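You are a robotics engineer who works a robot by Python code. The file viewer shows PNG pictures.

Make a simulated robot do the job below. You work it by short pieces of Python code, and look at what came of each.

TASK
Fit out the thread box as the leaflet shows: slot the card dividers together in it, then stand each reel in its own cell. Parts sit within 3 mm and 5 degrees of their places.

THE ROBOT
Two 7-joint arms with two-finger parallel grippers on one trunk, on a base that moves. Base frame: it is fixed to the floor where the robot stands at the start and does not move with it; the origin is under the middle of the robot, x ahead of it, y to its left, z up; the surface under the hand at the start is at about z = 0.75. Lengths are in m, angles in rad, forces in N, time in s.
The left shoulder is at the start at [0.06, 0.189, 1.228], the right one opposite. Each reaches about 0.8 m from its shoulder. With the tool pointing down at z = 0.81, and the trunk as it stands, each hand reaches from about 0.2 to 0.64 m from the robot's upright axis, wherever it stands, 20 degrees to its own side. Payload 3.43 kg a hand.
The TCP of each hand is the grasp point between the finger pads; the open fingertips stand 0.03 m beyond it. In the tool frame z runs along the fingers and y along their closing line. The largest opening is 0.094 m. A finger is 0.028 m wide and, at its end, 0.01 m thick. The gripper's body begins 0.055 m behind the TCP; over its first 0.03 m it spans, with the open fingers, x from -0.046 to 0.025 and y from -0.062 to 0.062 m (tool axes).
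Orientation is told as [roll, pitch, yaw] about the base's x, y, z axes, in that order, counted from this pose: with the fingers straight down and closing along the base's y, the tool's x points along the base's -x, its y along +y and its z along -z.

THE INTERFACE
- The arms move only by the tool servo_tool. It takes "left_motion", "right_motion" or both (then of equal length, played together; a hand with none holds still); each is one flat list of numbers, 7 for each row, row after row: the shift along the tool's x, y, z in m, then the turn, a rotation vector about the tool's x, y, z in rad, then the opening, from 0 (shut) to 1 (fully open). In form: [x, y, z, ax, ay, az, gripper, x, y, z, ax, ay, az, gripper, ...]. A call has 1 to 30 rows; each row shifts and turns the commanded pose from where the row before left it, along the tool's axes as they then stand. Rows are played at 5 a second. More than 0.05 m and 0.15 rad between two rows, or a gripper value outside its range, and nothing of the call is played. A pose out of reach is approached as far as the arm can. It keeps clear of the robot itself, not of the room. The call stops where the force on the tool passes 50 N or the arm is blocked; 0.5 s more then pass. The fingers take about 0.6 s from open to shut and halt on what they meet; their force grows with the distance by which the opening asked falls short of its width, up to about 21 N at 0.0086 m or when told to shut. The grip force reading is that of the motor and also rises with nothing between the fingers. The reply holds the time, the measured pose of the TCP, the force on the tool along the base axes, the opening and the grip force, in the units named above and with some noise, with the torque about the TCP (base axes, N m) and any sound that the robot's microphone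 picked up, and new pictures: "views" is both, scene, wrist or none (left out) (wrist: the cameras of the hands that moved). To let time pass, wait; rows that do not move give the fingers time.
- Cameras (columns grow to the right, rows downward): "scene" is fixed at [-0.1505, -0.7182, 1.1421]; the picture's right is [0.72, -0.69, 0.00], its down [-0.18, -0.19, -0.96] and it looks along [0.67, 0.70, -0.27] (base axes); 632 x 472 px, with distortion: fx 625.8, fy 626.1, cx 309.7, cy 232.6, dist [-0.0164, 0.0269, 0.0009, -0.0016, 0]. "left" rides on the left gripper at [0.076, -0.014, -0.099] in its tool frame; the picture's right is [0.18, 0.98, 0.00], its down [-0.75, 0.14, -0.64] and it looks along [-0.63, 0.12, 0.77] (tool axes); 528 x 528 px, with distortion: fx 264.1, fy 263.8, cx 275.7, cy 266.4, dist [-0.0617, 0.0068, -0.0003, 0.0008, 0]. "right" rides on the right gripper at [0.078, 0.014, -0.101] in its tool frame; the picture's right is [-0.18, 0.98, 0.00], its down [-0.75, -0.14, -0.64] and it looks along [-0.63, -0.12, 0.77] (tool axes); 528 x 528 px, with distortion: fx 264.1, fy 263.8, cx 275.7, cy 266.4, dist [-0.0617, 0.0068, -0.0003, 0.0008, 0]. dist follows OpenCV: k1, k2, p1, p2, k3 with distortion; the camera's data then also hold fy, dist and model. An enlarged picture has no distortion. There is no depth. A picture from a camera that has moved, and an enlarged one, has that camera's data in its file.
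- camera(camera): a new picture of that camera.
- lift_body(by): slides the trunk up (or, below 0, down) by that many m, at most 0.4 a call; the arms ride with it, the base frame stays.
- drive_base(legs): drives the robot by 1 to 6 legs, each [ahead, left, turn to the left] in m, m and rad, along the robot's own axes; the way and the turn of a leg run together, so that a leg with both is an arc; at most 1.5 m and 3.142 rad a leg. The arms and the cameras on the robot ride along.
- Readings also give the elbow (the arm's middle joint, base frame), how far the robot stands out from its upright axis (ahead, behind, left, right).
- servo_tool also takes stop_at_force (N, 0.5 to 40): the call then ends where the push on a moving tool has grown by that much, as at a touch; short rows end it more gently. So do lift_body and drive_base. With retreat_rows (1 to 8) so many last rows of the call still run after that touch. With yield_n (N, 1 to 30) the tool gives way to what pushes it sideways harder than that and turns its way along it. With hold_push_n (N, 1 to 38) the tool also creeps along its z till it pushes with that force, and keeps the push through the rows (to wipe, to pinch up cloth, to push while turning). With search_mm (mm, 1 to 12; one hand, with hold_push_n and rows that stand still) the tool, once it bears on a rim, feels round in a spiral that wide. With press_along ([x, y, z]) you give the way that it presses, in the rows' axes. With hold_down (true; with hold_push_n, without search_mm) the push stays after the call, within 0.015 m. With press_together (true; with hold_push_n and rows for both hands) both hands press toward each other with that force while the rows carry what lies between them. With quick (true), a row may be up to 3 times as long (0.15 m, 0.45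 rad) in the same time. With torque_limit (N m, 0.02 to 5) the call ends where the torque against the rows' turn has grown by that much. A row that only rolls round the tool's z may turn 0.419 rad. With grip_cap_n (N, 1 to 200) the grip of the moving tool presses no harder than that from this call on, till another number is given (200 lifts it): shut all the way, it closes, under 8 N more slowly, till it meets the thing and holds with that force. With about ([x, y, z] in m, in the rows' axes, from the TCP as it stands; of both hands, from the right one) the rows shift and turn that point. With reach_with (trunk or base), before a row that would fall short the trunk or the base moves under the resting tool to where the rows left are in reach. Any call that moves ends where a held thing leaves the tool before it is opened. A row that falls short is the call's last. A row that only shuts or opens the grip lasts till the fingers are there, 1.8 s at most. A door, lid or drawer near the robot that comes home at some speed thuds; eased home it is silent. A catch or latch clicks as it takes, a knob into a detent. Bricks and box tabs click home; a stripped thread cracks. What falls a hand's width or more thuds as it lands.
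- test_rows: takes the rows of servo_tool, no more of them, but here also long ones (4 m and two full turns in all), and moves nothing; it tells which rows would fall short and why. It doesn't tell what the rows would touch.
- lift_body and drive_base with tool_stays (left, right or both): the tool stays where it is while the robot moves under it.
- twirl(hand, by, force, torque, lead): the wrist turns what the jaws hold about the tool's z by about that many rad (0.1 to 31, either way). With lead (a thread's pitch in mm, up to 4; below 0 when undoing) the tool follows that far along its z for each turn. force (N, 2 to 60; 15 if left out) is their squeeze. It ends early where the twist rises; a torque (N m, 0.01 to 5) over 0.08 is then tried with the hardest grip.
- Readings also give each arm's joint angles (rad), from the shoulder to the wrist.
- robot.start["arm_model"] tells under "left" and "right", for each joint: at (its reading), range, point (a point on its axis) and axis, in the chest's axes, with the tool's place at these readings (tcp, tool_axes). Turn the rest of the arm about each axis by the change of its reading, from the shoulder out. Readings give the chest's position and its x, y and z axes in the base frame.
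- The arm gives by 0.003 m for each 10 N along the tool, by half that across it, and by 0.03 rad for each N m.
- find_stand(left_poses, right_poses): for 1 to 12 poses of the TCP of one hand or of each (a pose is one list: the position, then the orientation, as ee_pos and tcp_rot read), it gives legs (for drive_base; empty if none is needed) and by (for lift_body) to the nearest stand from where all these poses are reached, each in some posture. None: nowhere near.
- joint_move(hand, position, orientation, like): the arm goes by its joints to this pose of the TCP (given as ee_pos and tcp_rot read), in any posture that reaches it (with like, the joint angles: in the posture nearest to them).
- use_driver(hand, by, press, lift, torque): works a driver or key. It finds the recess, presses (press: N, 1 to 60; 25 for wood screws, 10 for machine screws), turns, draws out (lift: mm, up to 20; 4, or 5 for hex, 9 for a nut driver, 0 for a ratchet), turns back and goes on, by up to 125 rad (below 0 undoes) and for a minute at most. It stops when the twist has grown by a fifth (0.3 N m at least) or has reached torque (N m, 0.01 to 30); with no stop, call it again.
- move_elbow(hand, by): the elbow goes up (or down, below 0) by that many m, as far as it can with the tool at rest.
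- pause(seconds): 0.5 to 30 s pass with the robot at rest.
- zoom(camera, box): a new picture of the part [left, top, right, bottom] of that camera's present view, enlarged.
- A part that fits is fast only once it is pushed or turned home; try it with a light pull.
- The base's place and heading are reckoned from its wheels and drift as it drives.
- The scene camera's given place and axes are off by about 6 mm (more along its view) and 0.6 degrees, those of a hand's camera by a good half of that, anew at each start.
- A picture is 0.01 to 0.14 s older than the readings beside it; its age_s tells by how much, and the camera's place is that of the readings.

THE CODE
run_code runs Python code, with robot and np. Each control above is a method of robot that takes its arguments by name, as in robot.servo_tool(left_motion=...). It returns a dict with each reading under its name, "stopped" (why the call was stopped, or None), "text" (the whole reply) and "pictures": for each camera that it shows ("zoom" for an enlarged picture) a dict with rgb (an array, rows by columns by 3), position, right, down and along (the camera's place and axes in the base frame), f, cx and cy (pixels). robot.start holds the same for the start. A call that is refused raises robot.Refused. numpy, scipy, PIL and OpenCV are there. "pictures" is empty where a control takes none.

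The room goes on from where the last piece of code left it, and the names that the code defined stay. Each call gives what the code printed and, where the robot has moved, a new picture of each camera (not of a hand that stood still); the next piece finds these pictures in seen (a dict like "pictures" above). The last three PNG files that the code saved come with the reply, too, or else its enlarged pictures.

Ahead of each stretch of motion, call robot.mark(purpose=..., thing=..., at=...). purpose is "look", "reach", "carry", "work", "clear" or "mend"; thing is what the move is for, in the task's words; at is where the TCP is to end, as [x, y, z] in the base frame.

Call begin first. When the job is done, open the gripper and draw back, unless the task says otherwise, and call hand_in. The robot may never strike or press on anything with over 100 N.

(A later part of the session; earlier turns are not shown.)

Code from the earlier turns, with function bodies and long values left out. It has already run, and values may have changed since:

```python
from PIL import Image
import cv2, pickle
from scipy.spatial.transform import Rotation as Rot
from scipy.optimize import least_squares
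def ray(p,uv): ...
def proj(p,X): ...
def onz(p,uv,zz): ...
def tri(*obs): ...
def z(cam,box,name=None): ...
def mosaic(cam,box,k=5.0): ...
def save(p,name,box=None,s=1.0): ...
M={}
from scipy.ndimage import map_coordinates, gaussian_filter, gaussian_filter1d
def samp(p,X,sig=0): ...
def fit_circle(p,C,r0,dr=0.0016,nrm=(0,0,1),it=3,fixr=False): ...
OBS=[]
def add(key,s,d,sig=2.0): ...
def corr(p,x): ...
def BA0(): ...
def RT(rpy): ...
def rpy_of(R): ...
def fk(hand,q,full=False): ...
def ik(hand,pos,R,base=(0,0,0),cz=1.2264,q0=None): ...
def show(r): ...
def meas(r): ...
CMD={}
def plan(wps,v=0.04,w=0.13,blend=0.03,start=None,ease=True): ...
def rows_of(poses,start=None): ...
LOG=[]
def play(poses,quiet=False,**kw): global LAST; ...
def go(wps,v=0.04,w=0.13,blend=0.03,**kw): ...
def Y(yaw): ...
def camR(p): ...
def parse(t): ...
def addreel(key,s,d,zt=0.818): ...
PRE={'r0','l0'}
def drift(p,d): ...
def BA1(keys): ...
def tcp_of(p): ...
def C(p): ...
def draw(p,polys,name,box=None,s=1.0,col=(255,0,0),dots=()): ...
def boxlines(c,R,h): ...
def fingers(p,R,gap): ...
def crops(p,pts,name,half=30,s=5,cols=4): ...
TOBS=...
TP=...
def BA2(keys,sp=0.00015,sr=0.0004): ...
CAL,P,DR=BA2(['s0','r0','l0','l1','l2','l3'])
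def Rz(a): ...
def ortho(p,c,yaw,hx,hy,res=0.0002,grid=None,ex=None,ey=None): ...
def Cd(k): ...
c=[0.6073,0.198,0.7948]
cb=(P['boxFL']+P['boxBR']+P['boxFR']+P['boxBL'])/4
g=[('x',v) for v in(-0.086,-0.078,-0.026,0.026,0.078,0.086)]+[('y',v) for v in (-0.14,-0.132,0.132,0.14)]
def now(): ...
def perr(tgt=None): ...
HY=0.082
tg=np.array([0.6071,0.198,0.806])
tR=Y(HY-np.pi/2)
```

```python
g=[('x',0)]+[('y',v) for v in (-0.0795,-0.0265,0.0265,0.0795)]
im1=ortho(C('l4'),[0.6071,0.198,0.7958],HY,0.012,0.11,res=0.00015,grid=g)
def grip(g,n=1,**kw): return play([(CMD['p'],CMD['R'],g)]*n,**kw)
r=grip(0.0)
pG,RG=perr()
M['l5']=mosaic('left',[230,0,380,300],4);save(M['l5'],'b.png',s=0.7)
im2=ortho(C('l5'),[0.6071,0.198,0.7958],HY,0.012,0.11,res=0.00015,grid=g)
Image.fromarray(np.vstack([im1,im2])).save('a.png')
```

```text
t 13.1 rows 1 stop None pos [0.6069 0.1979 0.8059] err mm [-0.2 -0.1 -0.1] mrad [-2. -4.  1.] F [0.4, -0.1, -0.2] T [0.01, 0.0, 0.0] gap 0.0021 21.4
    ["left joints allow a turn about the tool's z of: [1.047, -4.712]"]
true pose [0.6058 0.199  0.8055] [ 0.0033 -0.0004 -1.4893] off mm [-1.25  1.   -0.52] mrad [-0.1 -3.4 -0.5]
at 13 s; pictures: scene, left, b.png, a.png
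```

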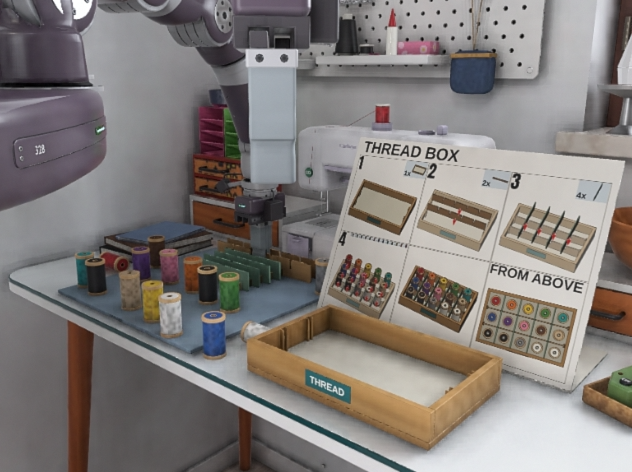

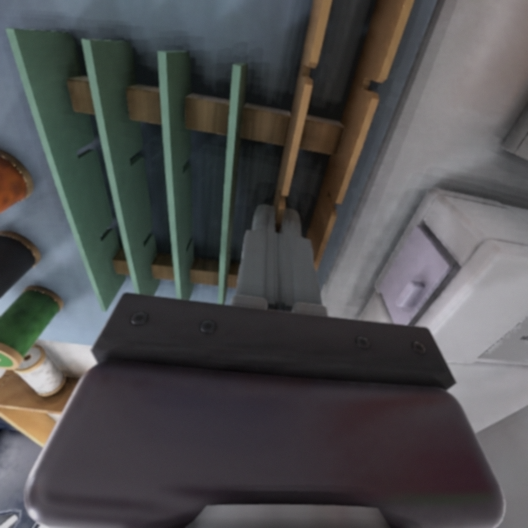

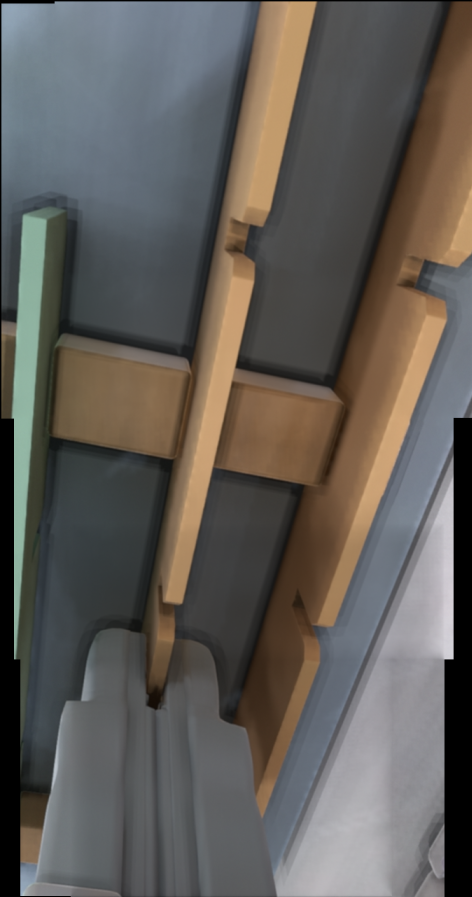

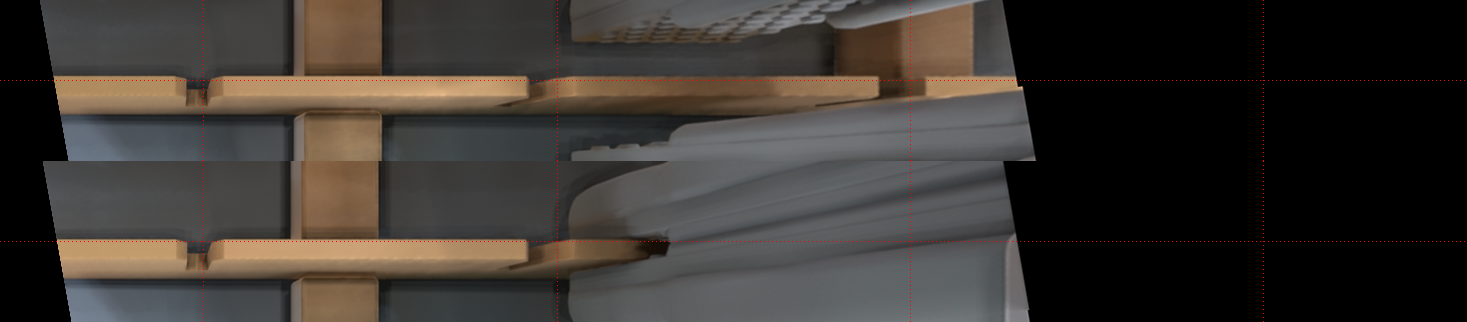

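```python
def match(pa,pb,uv,half=25,srch=15):
    ga=cv2.cvtColor(pa['rgb'],cv2.COLOR_RGB2GRAY).astype(np.float32);gb=cv2.cvtColor(pb['rgb'],cv2.COLOR_RGB2GRAY).astype(np.float32)
    u2=np.array(uv)-[pa['cx'],pa['cy']]+[pb['cx'],pb['cy']]
    t=cv2.getRectSubPix(ga,(2*half+1,)*2,tuple(map(float,uv)));w=cv2.getRectSubPix(gb,(2*(half+srch)+1,)*2,tuple(map(float,u2)))
    m=cv2.matchTemplate(w,t,cv2.TM_CCOEFF_NORMED);j,i=np.unravel_index(m.argmax(),m.shape)
    sub=lambda a,b,c:0.5*(a-c)/(a-2*b+c)
    d=np.array([i-srch+sub(*m[j,i-1:i+2]),j-srch+sub(*m[j-1:j+2,i])]);return d,u2,m.max()
for uv,zz in (((750,315),0.7958),((331,226),0.7958),((368,348),0.776),((648,410),0.776),((632,636),0.7958),((560,230),0.7958)):
    uv=np.array(uv)/0.7;d,u2,sc=match(M['l4'],M['l5'],uv)
    X=onz(C('l4'),uv,zz);print('seen',d.round(2),'predicted',(proj(C('l5'),X)[0]-u2).round(2),round(sc,3))
print(LOG[-2][1]);print(LOG[-1][1])
```

```text
seen [ 2.46 -3.07] predicted [8.41 3.04] 0.994
seen [ 1.63 -2.62] predicted [6.71 3.11] 0.995
seen [ 0.44 -2.94] predicted [4.93 1.62] 0.994
seen [ 1.19 -3.49] predicted [5.88 1.39] 0.98
seen [ 2.55 -2.87] predicted [5.72 2.35] 0.922
seen [3.74 3.7 ] predicted [8.22 3.  ] 0.992
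clock: 12.4
left_ee_pos: [0.6071, 0.1981, 0.8055]
left_tcp_rot: [-0.002, 0.003, -1.489]
left_contact_force: [0.2, 0.3, -0.4]
left_wrist_torque: [0.0, -0.01, 0.02]
left_finger_gap: 0.0176
left_gripper_force: 0.0
left_joint angles: [1.042, 1.332, 0.279, 0.981, -0.009, 0.548, -1.817]
left_elbow: [0.4438, 0.1417, 1.2269]
right_ee_pos: [0.148, -0.3735, 1.1006]
right_tcp_rot: [-0.002, 0.001, -0.708]
right_contact_force: [-0.6, -0.7, 0.5]
right_wrist_torque: [0.01, 0.02, 0.0]
right_finger_gap: 0.0939
right_gripper_force: 0.1
right_joint angles: [-0.229, 0.11, 0.246, 2.253, 0.002, 0.532, 0.227]
right_elbow: [-0.0013, -0.297, 1.5193]
left joints allow a turn about the tool's z of: [1.047, -4.712]
trunk travel left (down, up): [-0.8, 0.19]
robot x, y, heading: [-0.0119, -0.0665, -0.712]
stands out: [0.376, 0.263, 0.674, 0.266]
chest position: [-0.0158, -0.0649, 1.2271]
chest axes: [[0.7596, -0.6504, -0.0011], [0.6504, 0.7596, -0.0015], [0.0018, 0.0005, 1.0]]
clock: 13.1
left_ee_pos: [0.6069, 0.1979, 0.8059]
left_tcp_rot: [0.004, -0.002, -1.488]
left_contact_force: [0.4, -0.1, -0.2]
left_mean force: [-0.17, -0.12, 0.47]
left_wrist_torque: [0.01, 0.0, 0.0]
left_finger_gap: 0.0021
left_gripper_force: 21.4
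left_joint angles: [1.045, 1.326, 0.283, 0.986, 0.003, 0.541, -1.829]
left_elbow: [0.4456, 0.1428, 1.2262]
right_ee_pos: [0.148, -0.3734, 1.1006]
right_tcp_rot: [-0.002, 0.001, -0.708]
right_contact_force: [0.0, 0.4, 0.3]
right_mean force: [0.17, 0.19, 0.06]
right_wrist_torque: [-0.01, -0.02, 0.01]
right_finger_gap: 0.0939
right_gripper_force: 0.1
right_joint angles: [-0.229, 0.112, 0.246, 2.253, 0.002, 0.532, 0.227]
right_elbow: [-0.0013, -0.297, 1.5193]
left joints allow a turn about the tool's z of: [1.047, -4.712]
trunk travel left (down, up): [-0.8, 0.19]
robot x, y, heading: [-0.0119, -0.0665, -0.712]
stands out: [0.376, 0.263, 0.673, 0.266]
chest position: [-0.0159, -0.0649, 1.2271]
chest axes: [[0.7596, -0.6504, -0.001], [0.6504, 0.7596, -0.0015], [0.0017, 0.0005, 1.0]]
at 13 s; pictures: none, as the robot has not moved
```

```python
def sync():
    CMD['p'],CMD['R']=now()
BOX=dict(c=np.array([0.4222,-0.2428,0.7974]),yaw=0.081)
def bx(u,v,zz): 
    p=BOX['c']+Rz(BOX['yaw'])@[u,v,0];p[2]=zz;return p
robot.mark(purpose='carry',thing='long card divider',at=list(bx(0.0265,0,0.806)))
p0=CMD['p'].copy()
r=go([(p0+[0,0,0.035],None,None)],v=0.018,stop_at_force=8)
print(r['stopped'])
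if not r['stopped']:
    r=go([(p0+[0,0,0.09],None,None),([0.50,0.13,0.896],None,None),([0.455,0.0,0.89],None,None),(bx(0.0265,0.11,0.875),Y(BOX['yaw']-np.pi/2),None)],v=0.04,blend=0.04)
perr()
M['l6']=mosaic('left',[30,0,480,320],4);save(M['l6'],'a.png',s=0.7)
M['s6']=mosaic('scene',[200,230,500,420],5);save(M['s6'],'b.png',s=0.9)
```

```text
t 14.9 rows 3 stop None pos [0.6081 0.1995 0.8414] err mm [1.  1.5 0.4] mrad [-3. -3. -3.] F [0.1, -0.2, -0.5] T [0.01, -0.01, -0.01] gap 0.0021 20.7
    ["left joints allow a turn about the tool's z of: [1.047, -4.712]"]
None
t 17.9 rows 12 stop None pos [ 0.4395 -0.1327  0.8751] err mm [-0.2 -1.7  0.1] mrad [ 4. -4. -0.] F [-0.4, -0.6, -0.4] T [-0.01, -0.03, -0.02] gap 0.0021 21.4
    ["left joints allow a turn about the tool's z of: [2.094, -3.84]"]
true pose [ 0.4393 -0.1315  0.8756] [ 0.0024  0.0019 -1.4889] off mm [-0.44 -0.46  0.59] mrad [ 2.1 -2.3  0.9]
at 18 s; pictures: scene, left, a.png, b.png
```

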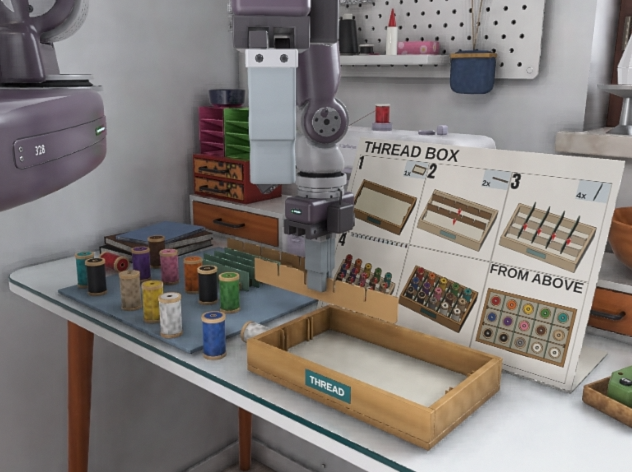

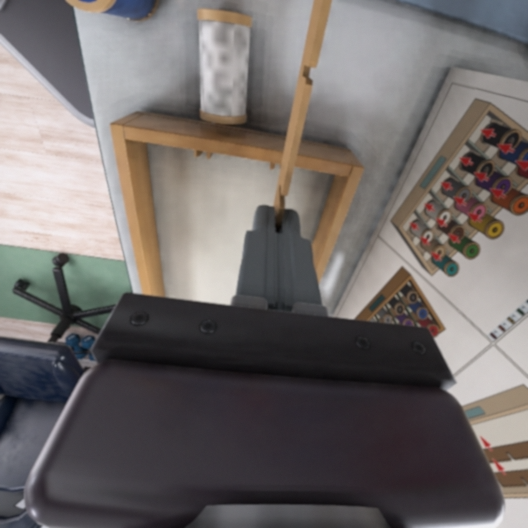

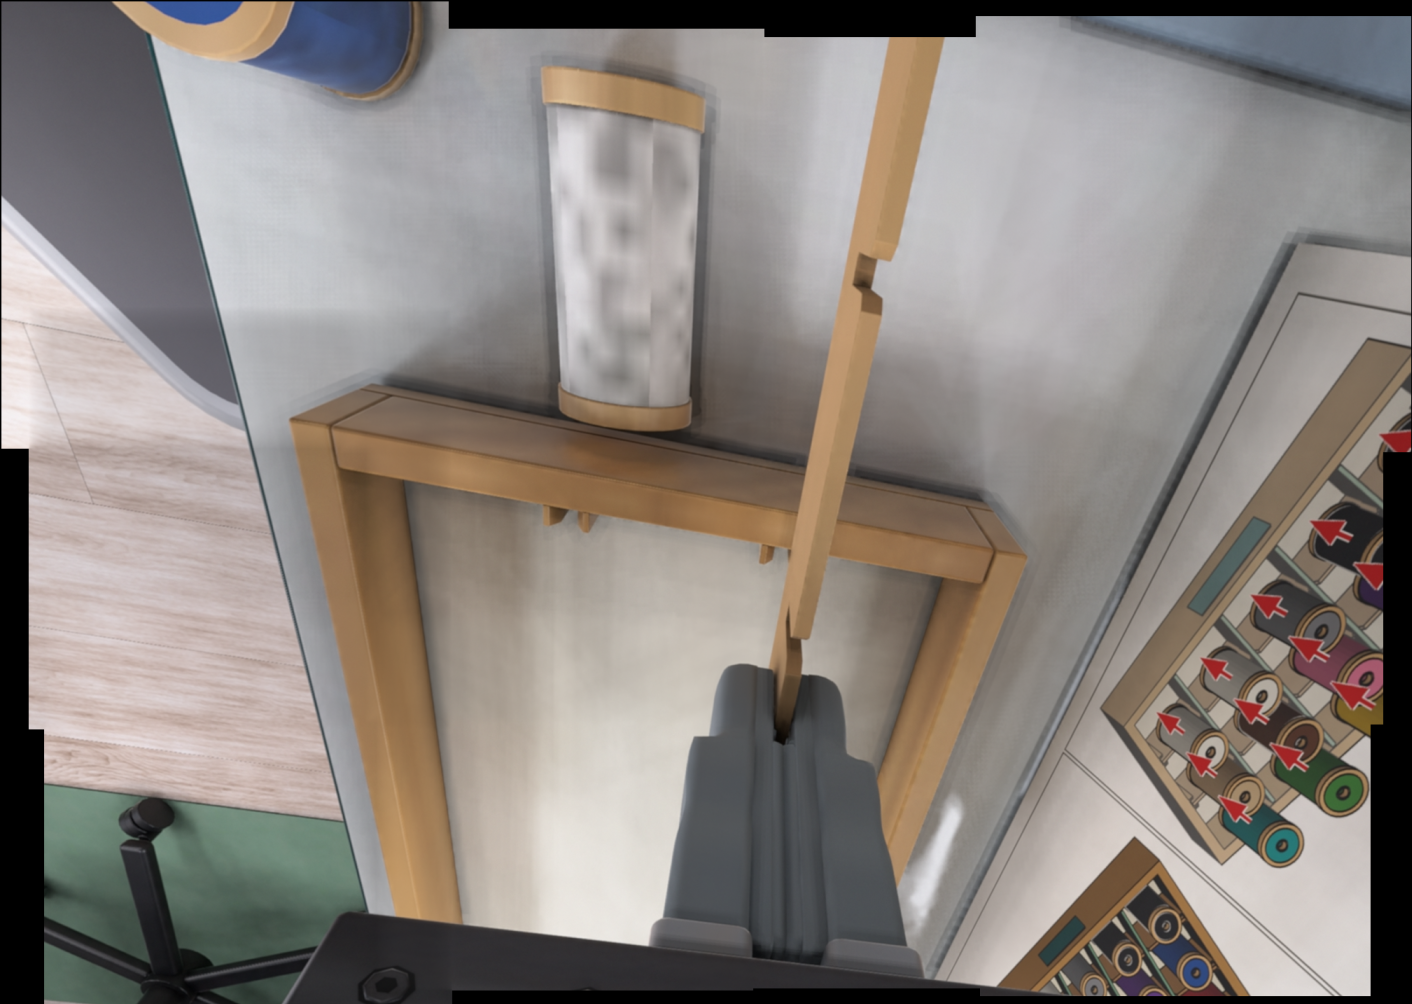

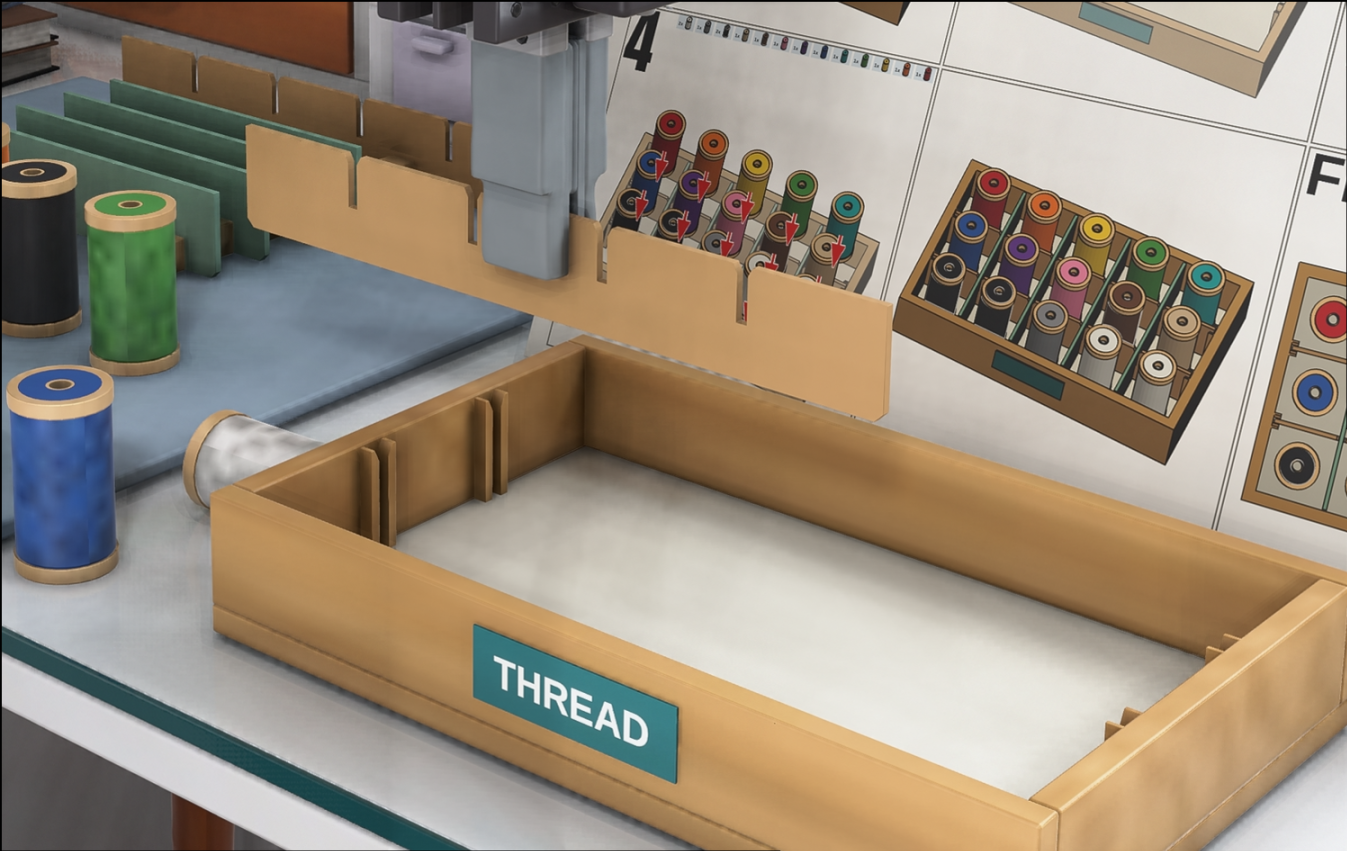

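```python
def getf(p,sig):
    key=('_f',sig)
    if key not in p:
        p[key]=cv2.GaussianBlur(p['rgb'].astype(np.float32),(0,0),sig)
    return p[key]
def find_edges(raw,cam,A,B,srch=6,step=0.003,thr=1.5,sig=1.0):
    """returns t (0..1) and found pixel for samples along 3D segment A-B"""
    n=max(3,int(np.linalg.norm(B-A)/step));t=np.linspace(0.06,0.94,n)
    uv=proj(cam,A+(B-A)*t[:,None]);d=uv[-1]-uv[0];d/=np.linalg.norm(d);nr=np.array([-d[1],d[0]])
    s=np.arange(-srch-2,srch+2.01,0.25);im=getf(raw,sig);H,W=im.shape[:2]
    I=0
    for a in (-2,0,2):
        pp=uv[:,None,:]+s[None,:,None]*nr+a*d
        I=I+np.stack([map_coordinates(im[...,c],[pp[...,1],pp[...,0]],order=1) for c in range(3)],-1)/3
    g=np.linalg.norm(gaussian_filter1d(I,2,axis=1,order=1),axis=2)*4
    gg=g[:,8:-8];j=gg.argmax(1);ok=(j>0)&(j<gg.shape[1]-1)&(gg.max(1)>thr)&(I.sum(2).min(1)>3)&(uv[:,0]>10)&(uv[:,0]<W-10)&(uv[:,1]>10)&(uv[:,1]<H-10)
    return t[ok],(uv+s[8:-8][j][:,None]*nr)[ok],nr
def gmask(key,uv):
    """True where a left-camera pixel is not on the gripper body"""
    p=M[key];x=(uv[:,0]-p['cx'])/p['f'];y=(uv[:,1]-p['cy'])/p['f']
    return (y<0.165+0.116*x)|(x<-0.72)|(x>0.8)
def edge_fit(x0,model,prior=None,srch=(8,4,3),show=None,fs=1.0):
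    """model(x)-> list of (key,cam,A,B)"""
    x=np.array(x0,float)
    for sr in srch:
        E=[]
        for key,cam,A,B in model(x):
            t,uv,nr=find_edges(M[key],cam,A,B,sr)
            if key[0]=='l' and len(t):
                m=gmask(key,uv);t,uv=t[m],uv[m]
            E.append((t,uv,nr))
        def f(x,split=False):
            res=[((proj(cam,A+(B-A)*t[:,None])-uv)@nr) if len(t) else np.zeros(0) for (key,cam,A,B),(t,uv,nr) in zip(model(x),E)]
            if split: return res
            res=[np.sign(e)*fs*np.sqrt(np.log1p((e/fs)**2))/np.sqrt(max(len(e),4)/4) for e in res]
            return np.concatenate(res+([prior(x)] if prior else []))
        s=least_squares(f,x,x_scale=0.001);x=s.x
    rs=f(x,True)
    if show: print([(m[0],len(e),round(float(np.median(e)),1)) for m,e in zip(model(x),rs) if len(e)])
    return x,np.sqrt(np.diag(np.linalg.pinv(s.jac.T@s.jac)))
# overlay first
def boxedges(c,yaw,zf=0.7585):
    R=Rz(yaw);W=lambda u,v,zz:np.r_[(c+R@[u,v,0])[:2],zz];zt=c[2];o=[]
    for hu,hv,zz in ((0.086,0.139,zt),(0.078,0.131,zt),(0.078,0.131,zf)):
        o.append([W(a*hu,b*hv,zz) for a,b in((1,1),(1,-1),(-1,-1),(-1,1),(1,1))])
    for u in(-0.0265,0.0265):
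        for v in(-0.127,0.127): o.append([W(u,v,zt),W(u,v,zf)])
    return o
def cardlines(p,R,L=0.26,H=0.036):
    # card frame: origin top centre, x along, y across, z down
    o=boxlines(p+R@[0,0,H/2],R,[L/2,0.0015,H/2])
    for s in ((-0.0795,-0.0265,0.0265,0.0795) if L>0.2 else ()):
        for y in(-0.0015,0.0015): o.append([p+R@[s-0.002,y,0],p+R@[s-0.002,y,H/2],p+R@[s+0.002,y,H/2],p+R@[s+0.002,y,0]])
    return o
p6,R6=tcp_of(M['l6'])
L=boxedges(BOX['c'],BOX['yaw'])+cardlines(p6+R6@[0,0,0.010],R6)
draw(C('l6'),L,'a.png',box=[380,40,1520,1400],s=0.9);draw(C('s6'),L,'b.png',box=[200,100,1500,940],s=1.1)
```

```text
at 18 s; pictures: a.png, b.png
```

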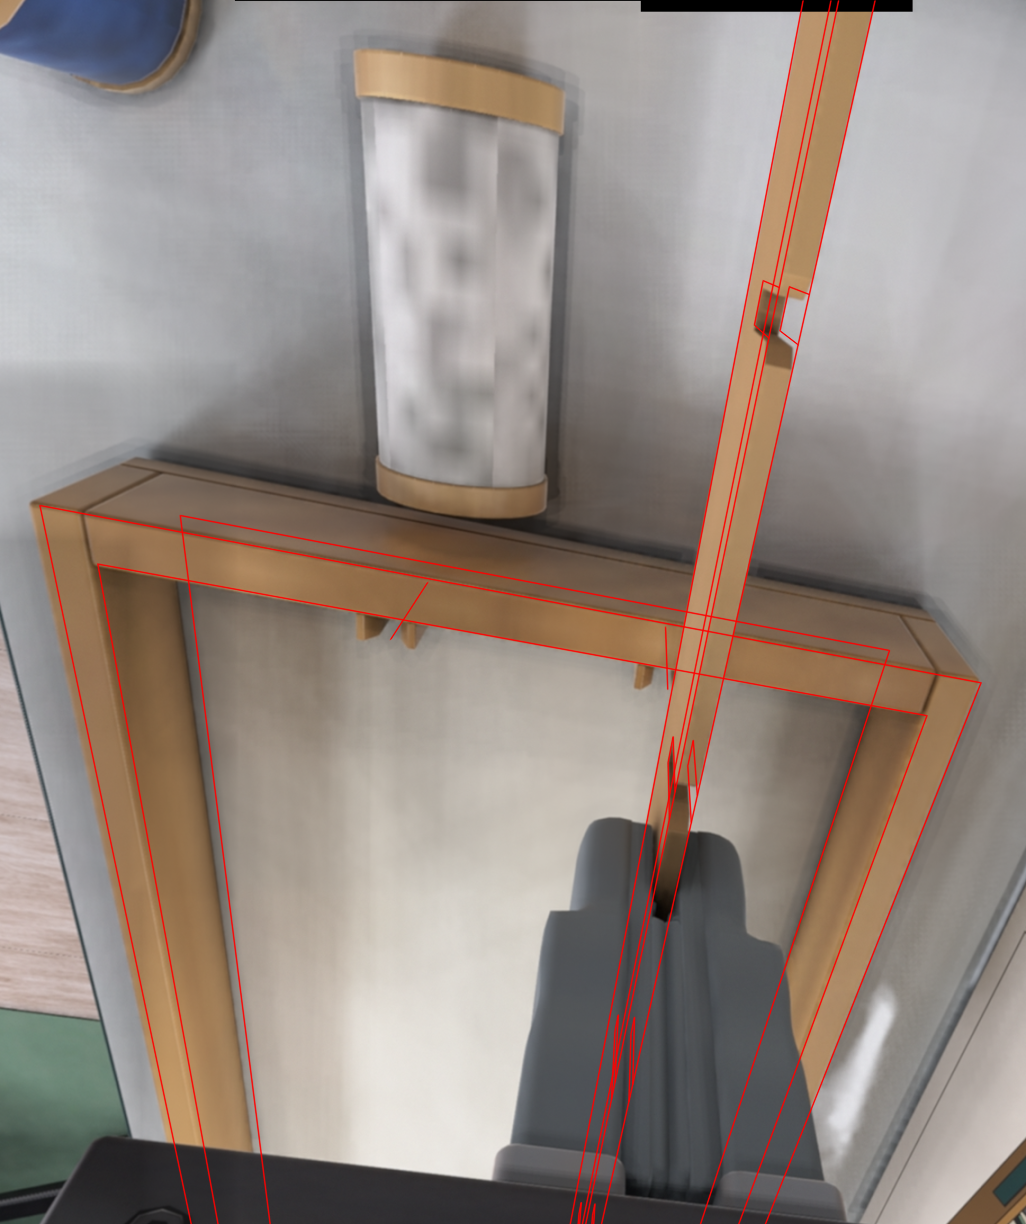

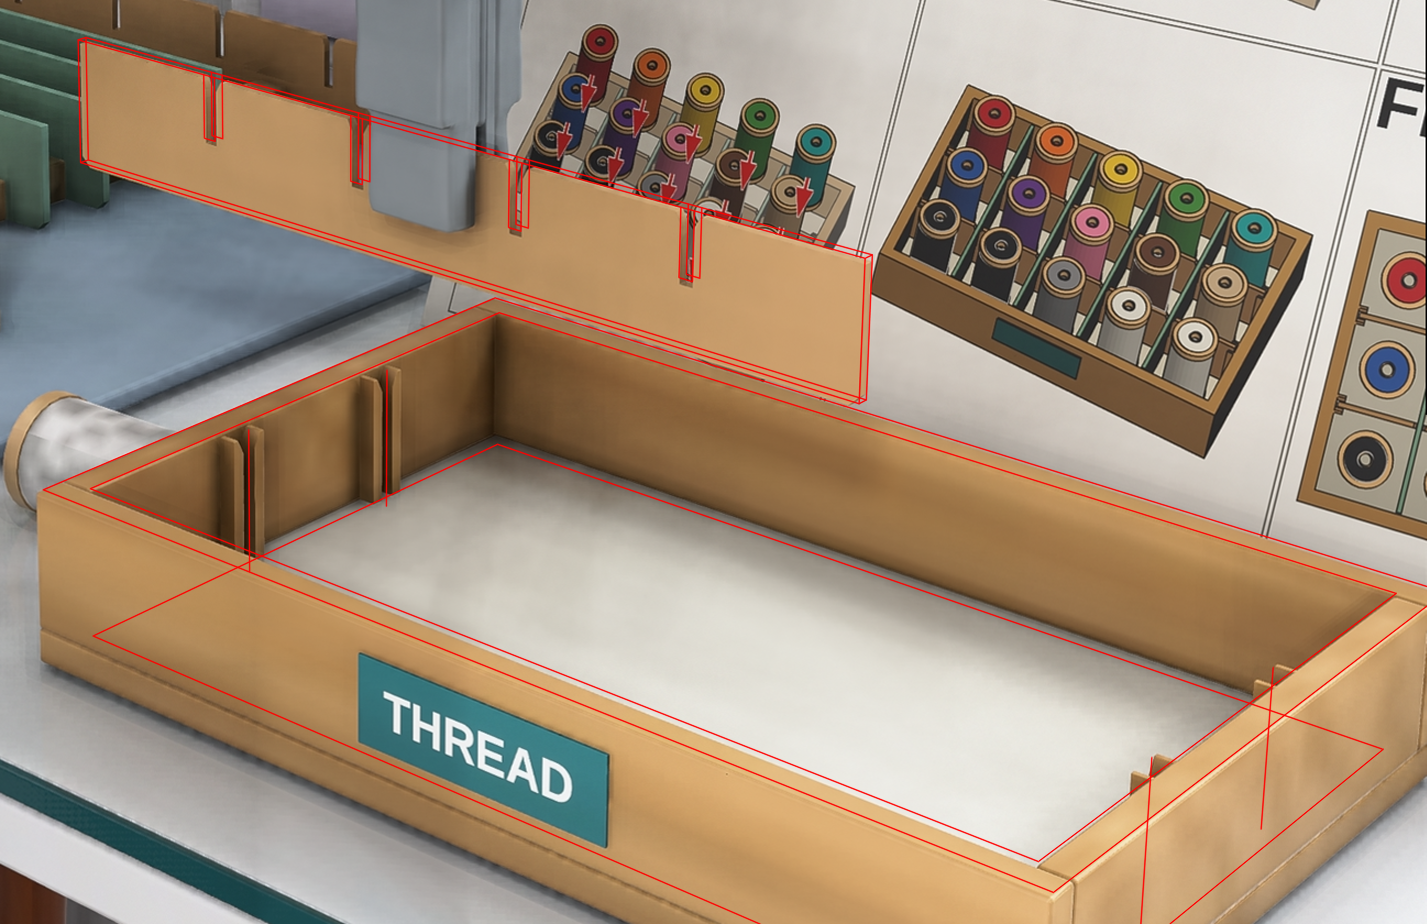

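```python
def box_edges_for(key,cam,b,dims):
    c=np.r_[b[:2],0];zt=b[2];R=Rz(b[3]);iu,iv,w,dep=dims;ou,ov=iu+w,iv+w
    W=lambda u,v,zz:c+R@[u,v,0]+[0,0,zz]
    zf=zt-dep;o=[]
    cp=R.T@(cam['position']-c)
    for s in(-1,1):
        o.append((W(s*ou,ov,zt),W(s*ou,-ov,zt)));o.append((W(s*iu,iv,zt),W(s*iu,-iv,zt)))
        o.append((W(ou,s*ov,zt),W(-ou,s*ov,zt)));o.append((W(iu,s*iv,zt),W(-iu,s*iv,zt)))
        if s*cp[0]<iu-0.02:o.append((W(s*iu,iv,zf),W(s*iu,-iv,zf)))
        if s*cp[1]<iv-0.02:o.append((W(iu,s*iv,zf),W(-iu,s*iv,zf)))
    if key[0]=='s':
        o+=[(W(-ou,ov,zt),W(-ou,ov,zf)),(W(iu,iv,zt),W(iu,iv,zf)),(W(ou,-ov,zt),W(ou,-ov,zf))]
    return [(key,cam,A,B) for A,B in o]
DIM=np.array([0.078,0.131,0.008,0.0365])
b0=np.r_[BOX['c'],BOX['yaw']]
for key in ('l6','r0','s6','l2','r1'):
    cam=Cd(key)
    x,sd=edge_fit(np.r_[b0,DIM],lambda x:box_edges_for(key,cam,x[:4],x[4:]),prior=lambda x:np.r_[(x[4:]-DIM)/[0.00003,0.0003,0.0005,0.002],(x[:4]-b0)/0.01],srch=(10,5,3),show=True)
    print(key,x,sd)
```

```text
[('l6', 53, -0.5), ('l6', 51, 0.4), ('l6', 67, -0.0), ('l6', 40, -0.9), ('l6', 29, 0.7), ('l6', 45, -0.8), ('l6', 48, 0.6), ('l6', 29, -0.0)]
l6 [ 0.4214 -0.2425  0.7989  0.0812  0.078   0.131   0.0082  0.0364] [0.0001 0.0003 0.0002 0.0012 0.     0.0003 0.0001 0.0003]
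[('r0', 66, -0.5), ('r0', 87, 0.3), ('r0', 51, -0.5), ('r0', 44, 0.7), ('r0', 37, -0.8), ('r0', 80, -0.2), ('r0', 79, 1.3), ('r0', 57, -1.0), ('r0', 52, 0.5), ('r0', 80, 0.3)]
r0 [ 0.4214 -0.2424  0.7989  0.0817  0.078   0.1309  0.0087  0.0363] [0.0003 0.0002 0.0007 0.0013 0.     0.0002 0.0002 0.0005]
[('s6', 89, 0.4), ('s6', 87, -1.0), ('s6', 50, 0.2), ('s6', 52, -0.3), ('s6', 82, -0.3), ('s6', 84, 1.2), ('s6', 57, -0.2), ('s6', 52, 2.1), ('s6', 82, 0.5), ('s6', 28, 0.2), ('s6', 11, -0.0), ('s6', 7, -0.2)]
s6 [ 0.4192 -0.2447  0.7983  0.0834  0.078   0.1309  0.0082  0.0358] [0.0012 0.0009 0.0007 0.0012 0.     0.0002 0.0002 0.0002]
[('l2', 16, 0.0), ('l2', 14, -0.0), ('l2', 19, 0.3), ('l2', 85, 2.3), ('l2', 87, -0.5), ('l2', 42, 0.5), ('l2', 36, -0.2)]
l2 [ 0.4214 -0.2395  0.8004  0.0817  0.078   0.131   0.0085  0.0356] [0.0002 0.0013 0.0008 0.0023 0.     0.0003 0.0002 0.0003]
[('r1', 80, 0.3), ('r1', 75, -0.7), ('r1', 21, -0.4), ('r1', 25, -1.2), ('r1', 22, -0.2), ('r1', 58, -0.0), ('r1', 56, 0.2), ('r1', 4, -0.2), ('r1', 9, -0.0), ('r1', 72, 0.5), ('r1', 25, 0.5)]
r1 [ 0.4219 -0.2439  0.799   0.0847  0.078   0.1308  0.0081  0.0366] [0.0005 0.0002 0.0007 0.0017 0.     0.0002 0.0001 0.0003]
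at 18 s; pictures: none, as the robot has not moved
```

```python
BOX['c']=np.array([0.4214,-0.2425,0.7989]);BOX['yaw']=0.0815;DIM=np.array([0.078,0.131,0.0082,0.0362])
b0=np.r_[BOX['c'],BOX['yaw']]
so=[o for o in OBS if o[0]=='s0' and o[1].startswith('reel_') and o[1]!='reel_white1']
def sprior(x):
    q=corr(M['s0'],x)
    return np.r_[np.concatenate([(proj(q,P[o[1]])[0]-o[2])/3.0 for o in so]),x/0.01]
xs,sd=edge_fit(CAL['scene'],lambda x:box_edges_for('s6',corr(M['s6'],x),b0,DIM),prior=sprior,srch=(8,4,3),show=True)
print(xs,sd,(sprior(xs)[:-6]*3).round(1));CAL['scene']=xs
def cardpose(p,R,x): # x: along, across, down, pitch, yaw
    return p+R@x[:3],R@Rot.from_rotvec([0,x[3],x[4]]).as_matrix()
def card_edges_scene(key,pc,Rc,L=0.26,H=0.036):
    cam=C(key);W=lambda a,b,c:pc+Rc@[a,b,c]
    cp=Rc.T@(cam['position']-pc);sy=np.sign(cp[1]);sx=np.sign(cp[0]);t=0.0015
    o=[(W(-L/2+.004,sy*t,H),W(L/2-.004,sy*t,H)),(W(-L/2,-sy*t,0),W(-0.03,-sy*t,0)),(W(L/2,-sy*t,0),W(0.03,-sy*t,0)),
       (W(sx*L/2,-sy*t,0),W(sx*L/2,-sy*t,H-0.004)),(W(-sx*L/2,sy*t,0),W(-sx*L/2,sy*t,H-0.004))]
    return [(key,cam,A,B) for A,B in o]
def card_edges_hand(key,pc,Rc,L=0.26,H=0.036):
    cam=C(key);W=lambda a,b,c:pc+Rc@[a,b,c];t=0.0015;e=min(L/2,0.092)
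    o=[(W(0.03,t,0),W(e,t,0)),(W(0.03,-t,H),W(e,-t,H))]
    return [(key,cam,A,B) for A,B in o]
def mdl(x):
    pc,Rc=cardpose(p6,R6,x[:5]);return card_edges_scene('s6',pc,Rc,x[5],x[6])+card_edges_hand('l6',pc,Rc,x[5],x[6])
x0=np.array([-0.0003,0,0.0100,0,0,0.26,0.036])
xc,sd=edge_fit(x0,mdl,prior=lambda x:(x-x0)/[0.002,0.001,0.002,0.01,0.01,0.001,0.001],srch=(6,4,3),show=True);print(xc,sd)
im=ortho(C('l6'),p6+R6@[0.0795,0,xc[2]+0.0185],0,0.004,0.01,res=0.00004,grid=[('x',0),('y',0)],ex=R6[:,1],ey=R6[:,0])
Image.fromarray(im).save('a.png')
pc,Rc=cardpose(p6,R6,xc[:5]);draw(C('s6'),cardlines(pc,Rc,xc[5],xc[6])+boxedges(BOX['c'],BOX['yaw'],0.7627),'b.png',box=[240,110,1040,600],s=1.8)
```

```text
[('s6', 91, 1.0), ('s6', 87, -0.5), ('s6', 55, 0.3), ('s6', 52, -0.2), ('s6', 91, -0.6), ('s6', 79, 0.6), ('s6', 57, 1.3), ('s6', 2, 0.3), ('s6', 83, 0.6), ('s6', 27, 0.8), ('s6', 12, -0.2), ('s6', 9, -1.0)]
[-0.0002 -0.0034  0.0004  0.0125  0.0083 -0.0012] [0.0009 0.0009 0.0006 0.001  0.001  0.0007] [-0.6  0.5 -0.7  0.8 -0.7  0.2 -0.6 -0.2  0.1  1.7 -1.   2.9 -1.1  3.9 -0.3  1.  -0.4  1.2 -0.2  1.4 -1.   4.7  1.1  1.6]
[('s6', 62, 0.0), ('s6', 31, 0.1), ('s6', 32, 0.0), ('s6', 10, -0.2), ('s6', 10, 0.0), ('l6', 18, -0.2), ('l6', 20, 0.0)]
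[-0.0004 -0.0002  0.0099 -0.0014  0.0021  0.2592  0.0357] [0.0002 0.0002 0.0001 0.0016 0.0023 0.0005 0.0002]
at 18 s; pictures: a.png, b.png
```

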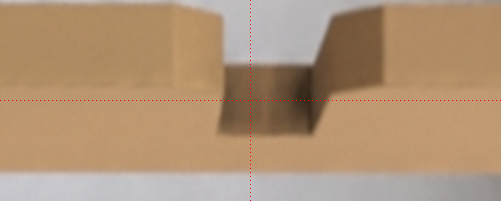

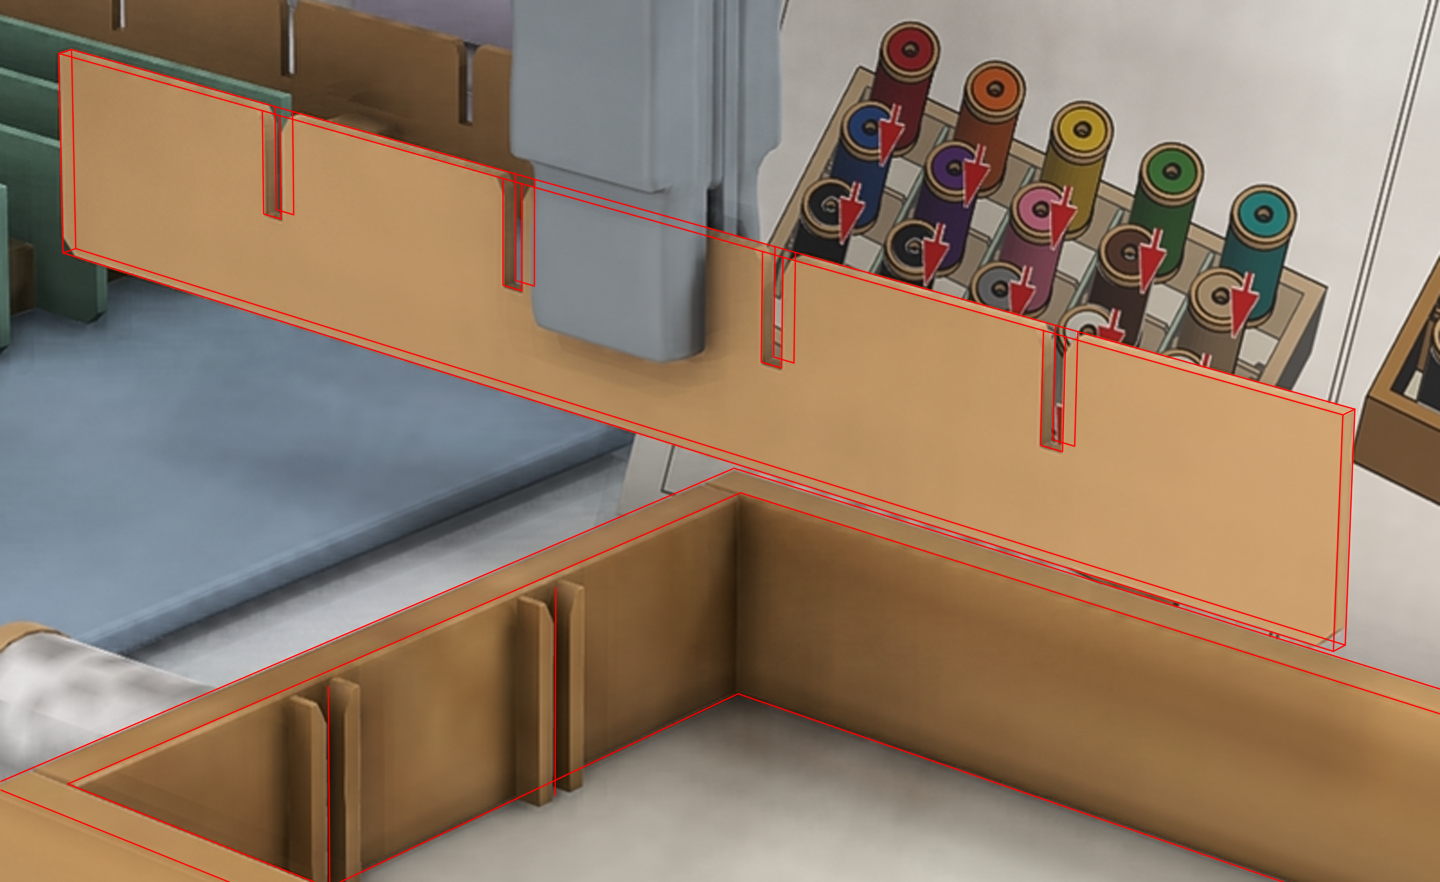

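```python
GX=np.array([-0.0006,-0.0001,0.0099,-0.001,0.001])
def tool_for(pc,Rc,x):
    R=Rc@Rot.from_rotvec([0,x[3],x[4]]).as_matrix().T;return pc-R@x[:3],R
RL=Y(BOX['yaw']-np.pi/2)
tp,tR=tool_for(bx(0.0265,0,0.7989+0.0357+0.005),RL,GX)
r=go([(tp+[0,0.0,0.012],tR,None),(tp,tR,None),],v=0.035,blend=0.02)
def inbox(p): return Rz(BOX['yaw']).T@(p-BOX['c'])
def check_long(lk,sk,u0):
    p,R=tcp_of(M[lk]);pc,Rc=cardpose(p,R,GX)
    print('by pose: ends',inbox(pc+Rc@[0.13,0,0.0357])*1000,inbox(pc+Rc@[-0.13,0,0.0357])*1000)
    b0=np.r_[BOX['c'],BOX['yaw']];cam=C(lk)
    x,sd=edge_fit(b0,lambda x:box_edges_for(lk,cam,x,DIM),prior=lambda x:(x-b0)/[0.002,0.0003,0.001,0.01],srch=(7,4,3),show=True)
    print('box in hand view - known',(x-b0)*1000,sd*1000)
    def mdl(x):
        a,b=cardpose(p,R,x[:5]);return card_edges_scene(sk,a,b,0.2592,0.0357)
    xc,sd=edge_fit(GX,mdl,prior=lambda x:(x-GX)/[0.002,0.0005,0.002,0.01,0.005],srch=(6,4,3),show=True)
    a,b=cardpose(p,R,xc);print('by scene: ends',inbox(a+b@[0.13,0,0.0357])*1000,inbox(a+b@[-0.13,0,0.0357])*1000)
    draw(C(sk),cardlines(pc,Rc,0.2592,0.0357),'b.png',s=1.0)
perr()
M['l7']=mosaic('left',[30,0,480,320],4);save(M['l7'],'a.png',s=0.6)
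M['s7']=mosaic('scene',[240,260,505,425],5)
check_long('l7','s7',0.0265)
```

```text
t 19.8 rows 5 stop None pos [ 0.4501 -0.2405  0.8494] err mm [ 2.2 -0.8 -0.1] mrad [ 3. -4. -2.] F [-0.9, 0.0, 0.1] T [-0.03, 0.01, 0.02] gap 0.0021 20.9
    ["left joints allow a turn about the tool's z of: [2.269, -3.665]"]
true pose [ 0.4482 -0.2407  0.8487] [ 0.0047  0.0012 -1.4911] off mm [ 0.38 -0.93 -0.82] mrad [ 0.5 -4.7 -2.8]
by pose: ends [ 27.3757 129.049    4.2011] [  26.653  -130.95      4.1579]
[('l7', 64, -0.8), ('l7', 70, -0.2), ('l7', 79, 0.3), ('l7', 28, 0.0), ('l7', 76, -0.7), ('l7', 61, 1.6), ('l7', 70, 0.1)]
box in hand view - known [ 0.0577  0.0228 -0.8649 -1.6407] [0.0544 0.1945 0.0963 0.9257]
[('s7', 83, 0.0), ('s7', 30, 0.0), ('s7', 31, 0.0), ('s7', 10, 0.0), ('s7', 10, -0.0)]
by scene: ends [ 27.3687 129.0534   4.9162] [  26.6826 -130.9457    4.717 ]
at 20 s; pictures: scene, left, a.png, b.png
```

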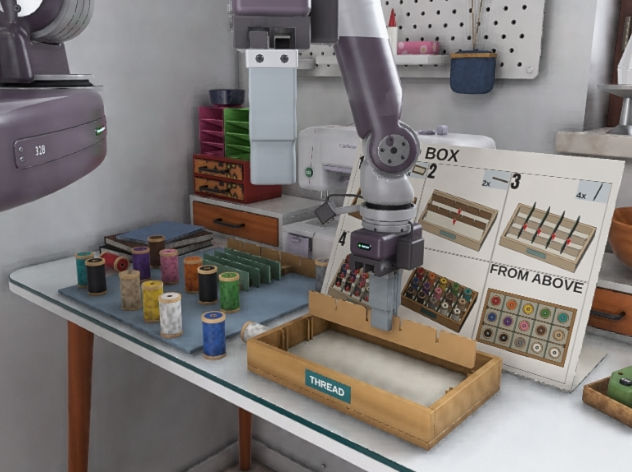

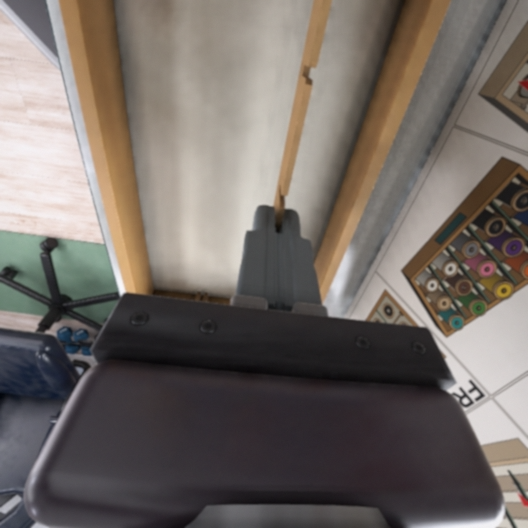

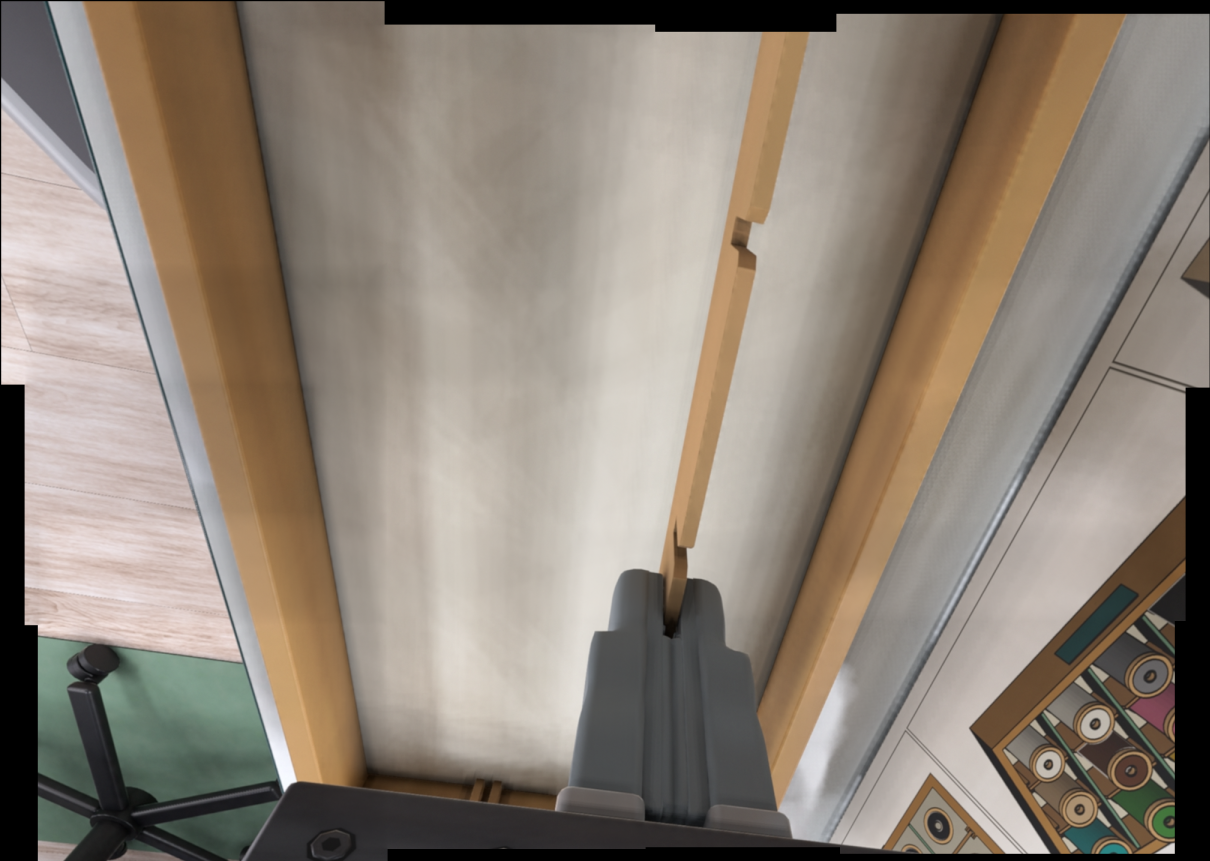

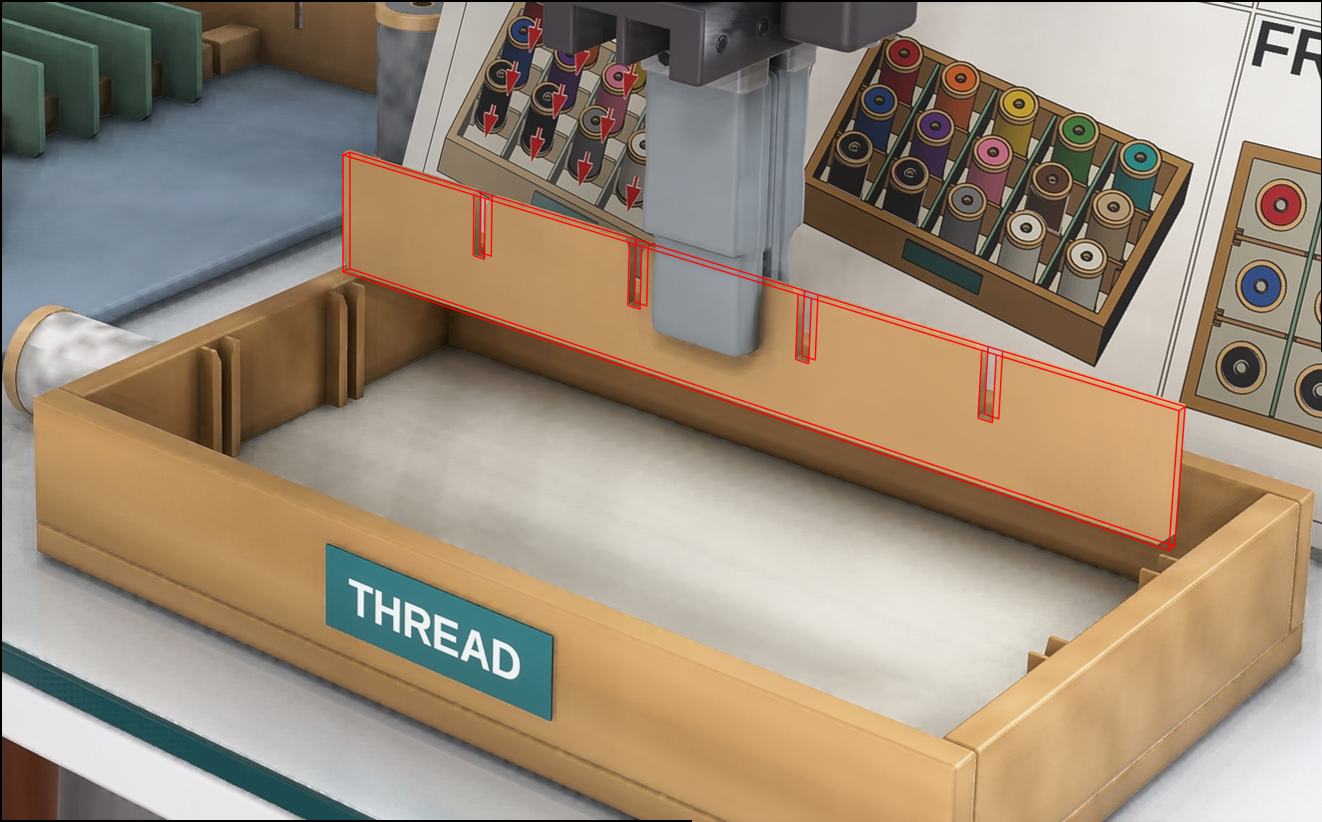

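```python
robot.mark(purpose='work',thing='long card divider',at=list(bx(0.0265,0.0006,0.808)))
d=Rz(BOX['yaw'])@[-0.0003,0.0006,0]
p0=CMD['p']+d
r=go([(p0+[0,0,-0.003],None,None),(np.r_[p0[:2],0.8068],None,None)],v=0.008,blend=0.002,stop_at_force=5)
p,R=perr();pc,Rc=cardpose(p,R,GX);print(inbox(pc+Rc@[0.13,0,0])*1000,inbox(pc+Rc@[-0.13,0,0])*1000)
M['s8']=mosaic('scene',[240,260,505,425],5);draw(C('s8'),cardlines(pc,Rc,0.2592,0.0357)[:0],'a.png')
```

```text
t 22.4 rows 7 stop stopped in row 7 (left hand): the force on the tool changed by as much as was asked; the commanded pose now lies on the row's line, as far along as the tool got pos [ 0.4484 -0.2395  0.808 ] err mm [ 0.9 -0.3  1.2] mrad [ 1. -4. -2.] F [0.7, 0.3, -0.7] T [-0.06, 0.0, 0.0] gap 0.0021 21.2
    ["left joints allow a turn about the tool's z of: [2.269, -3.665]", "stopped in row 7 (left hand): the force on the tool changed by as much as was asked; the commanded pose now lies on the row's line, as far along as the tool got"]
true pose [ 0.4462 -0.2397  0.8077] [ 0.0039  0.0005 -1.4905] off mm [-2.19 -0.23 -0.28] mrad [-1.5 -0.  -0.5]
[ 25.1744 130.1421  -1.1457] [  24.5995 -129.8573   -1.0233]
at 22 s; pictures: scene, left, a.png
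```

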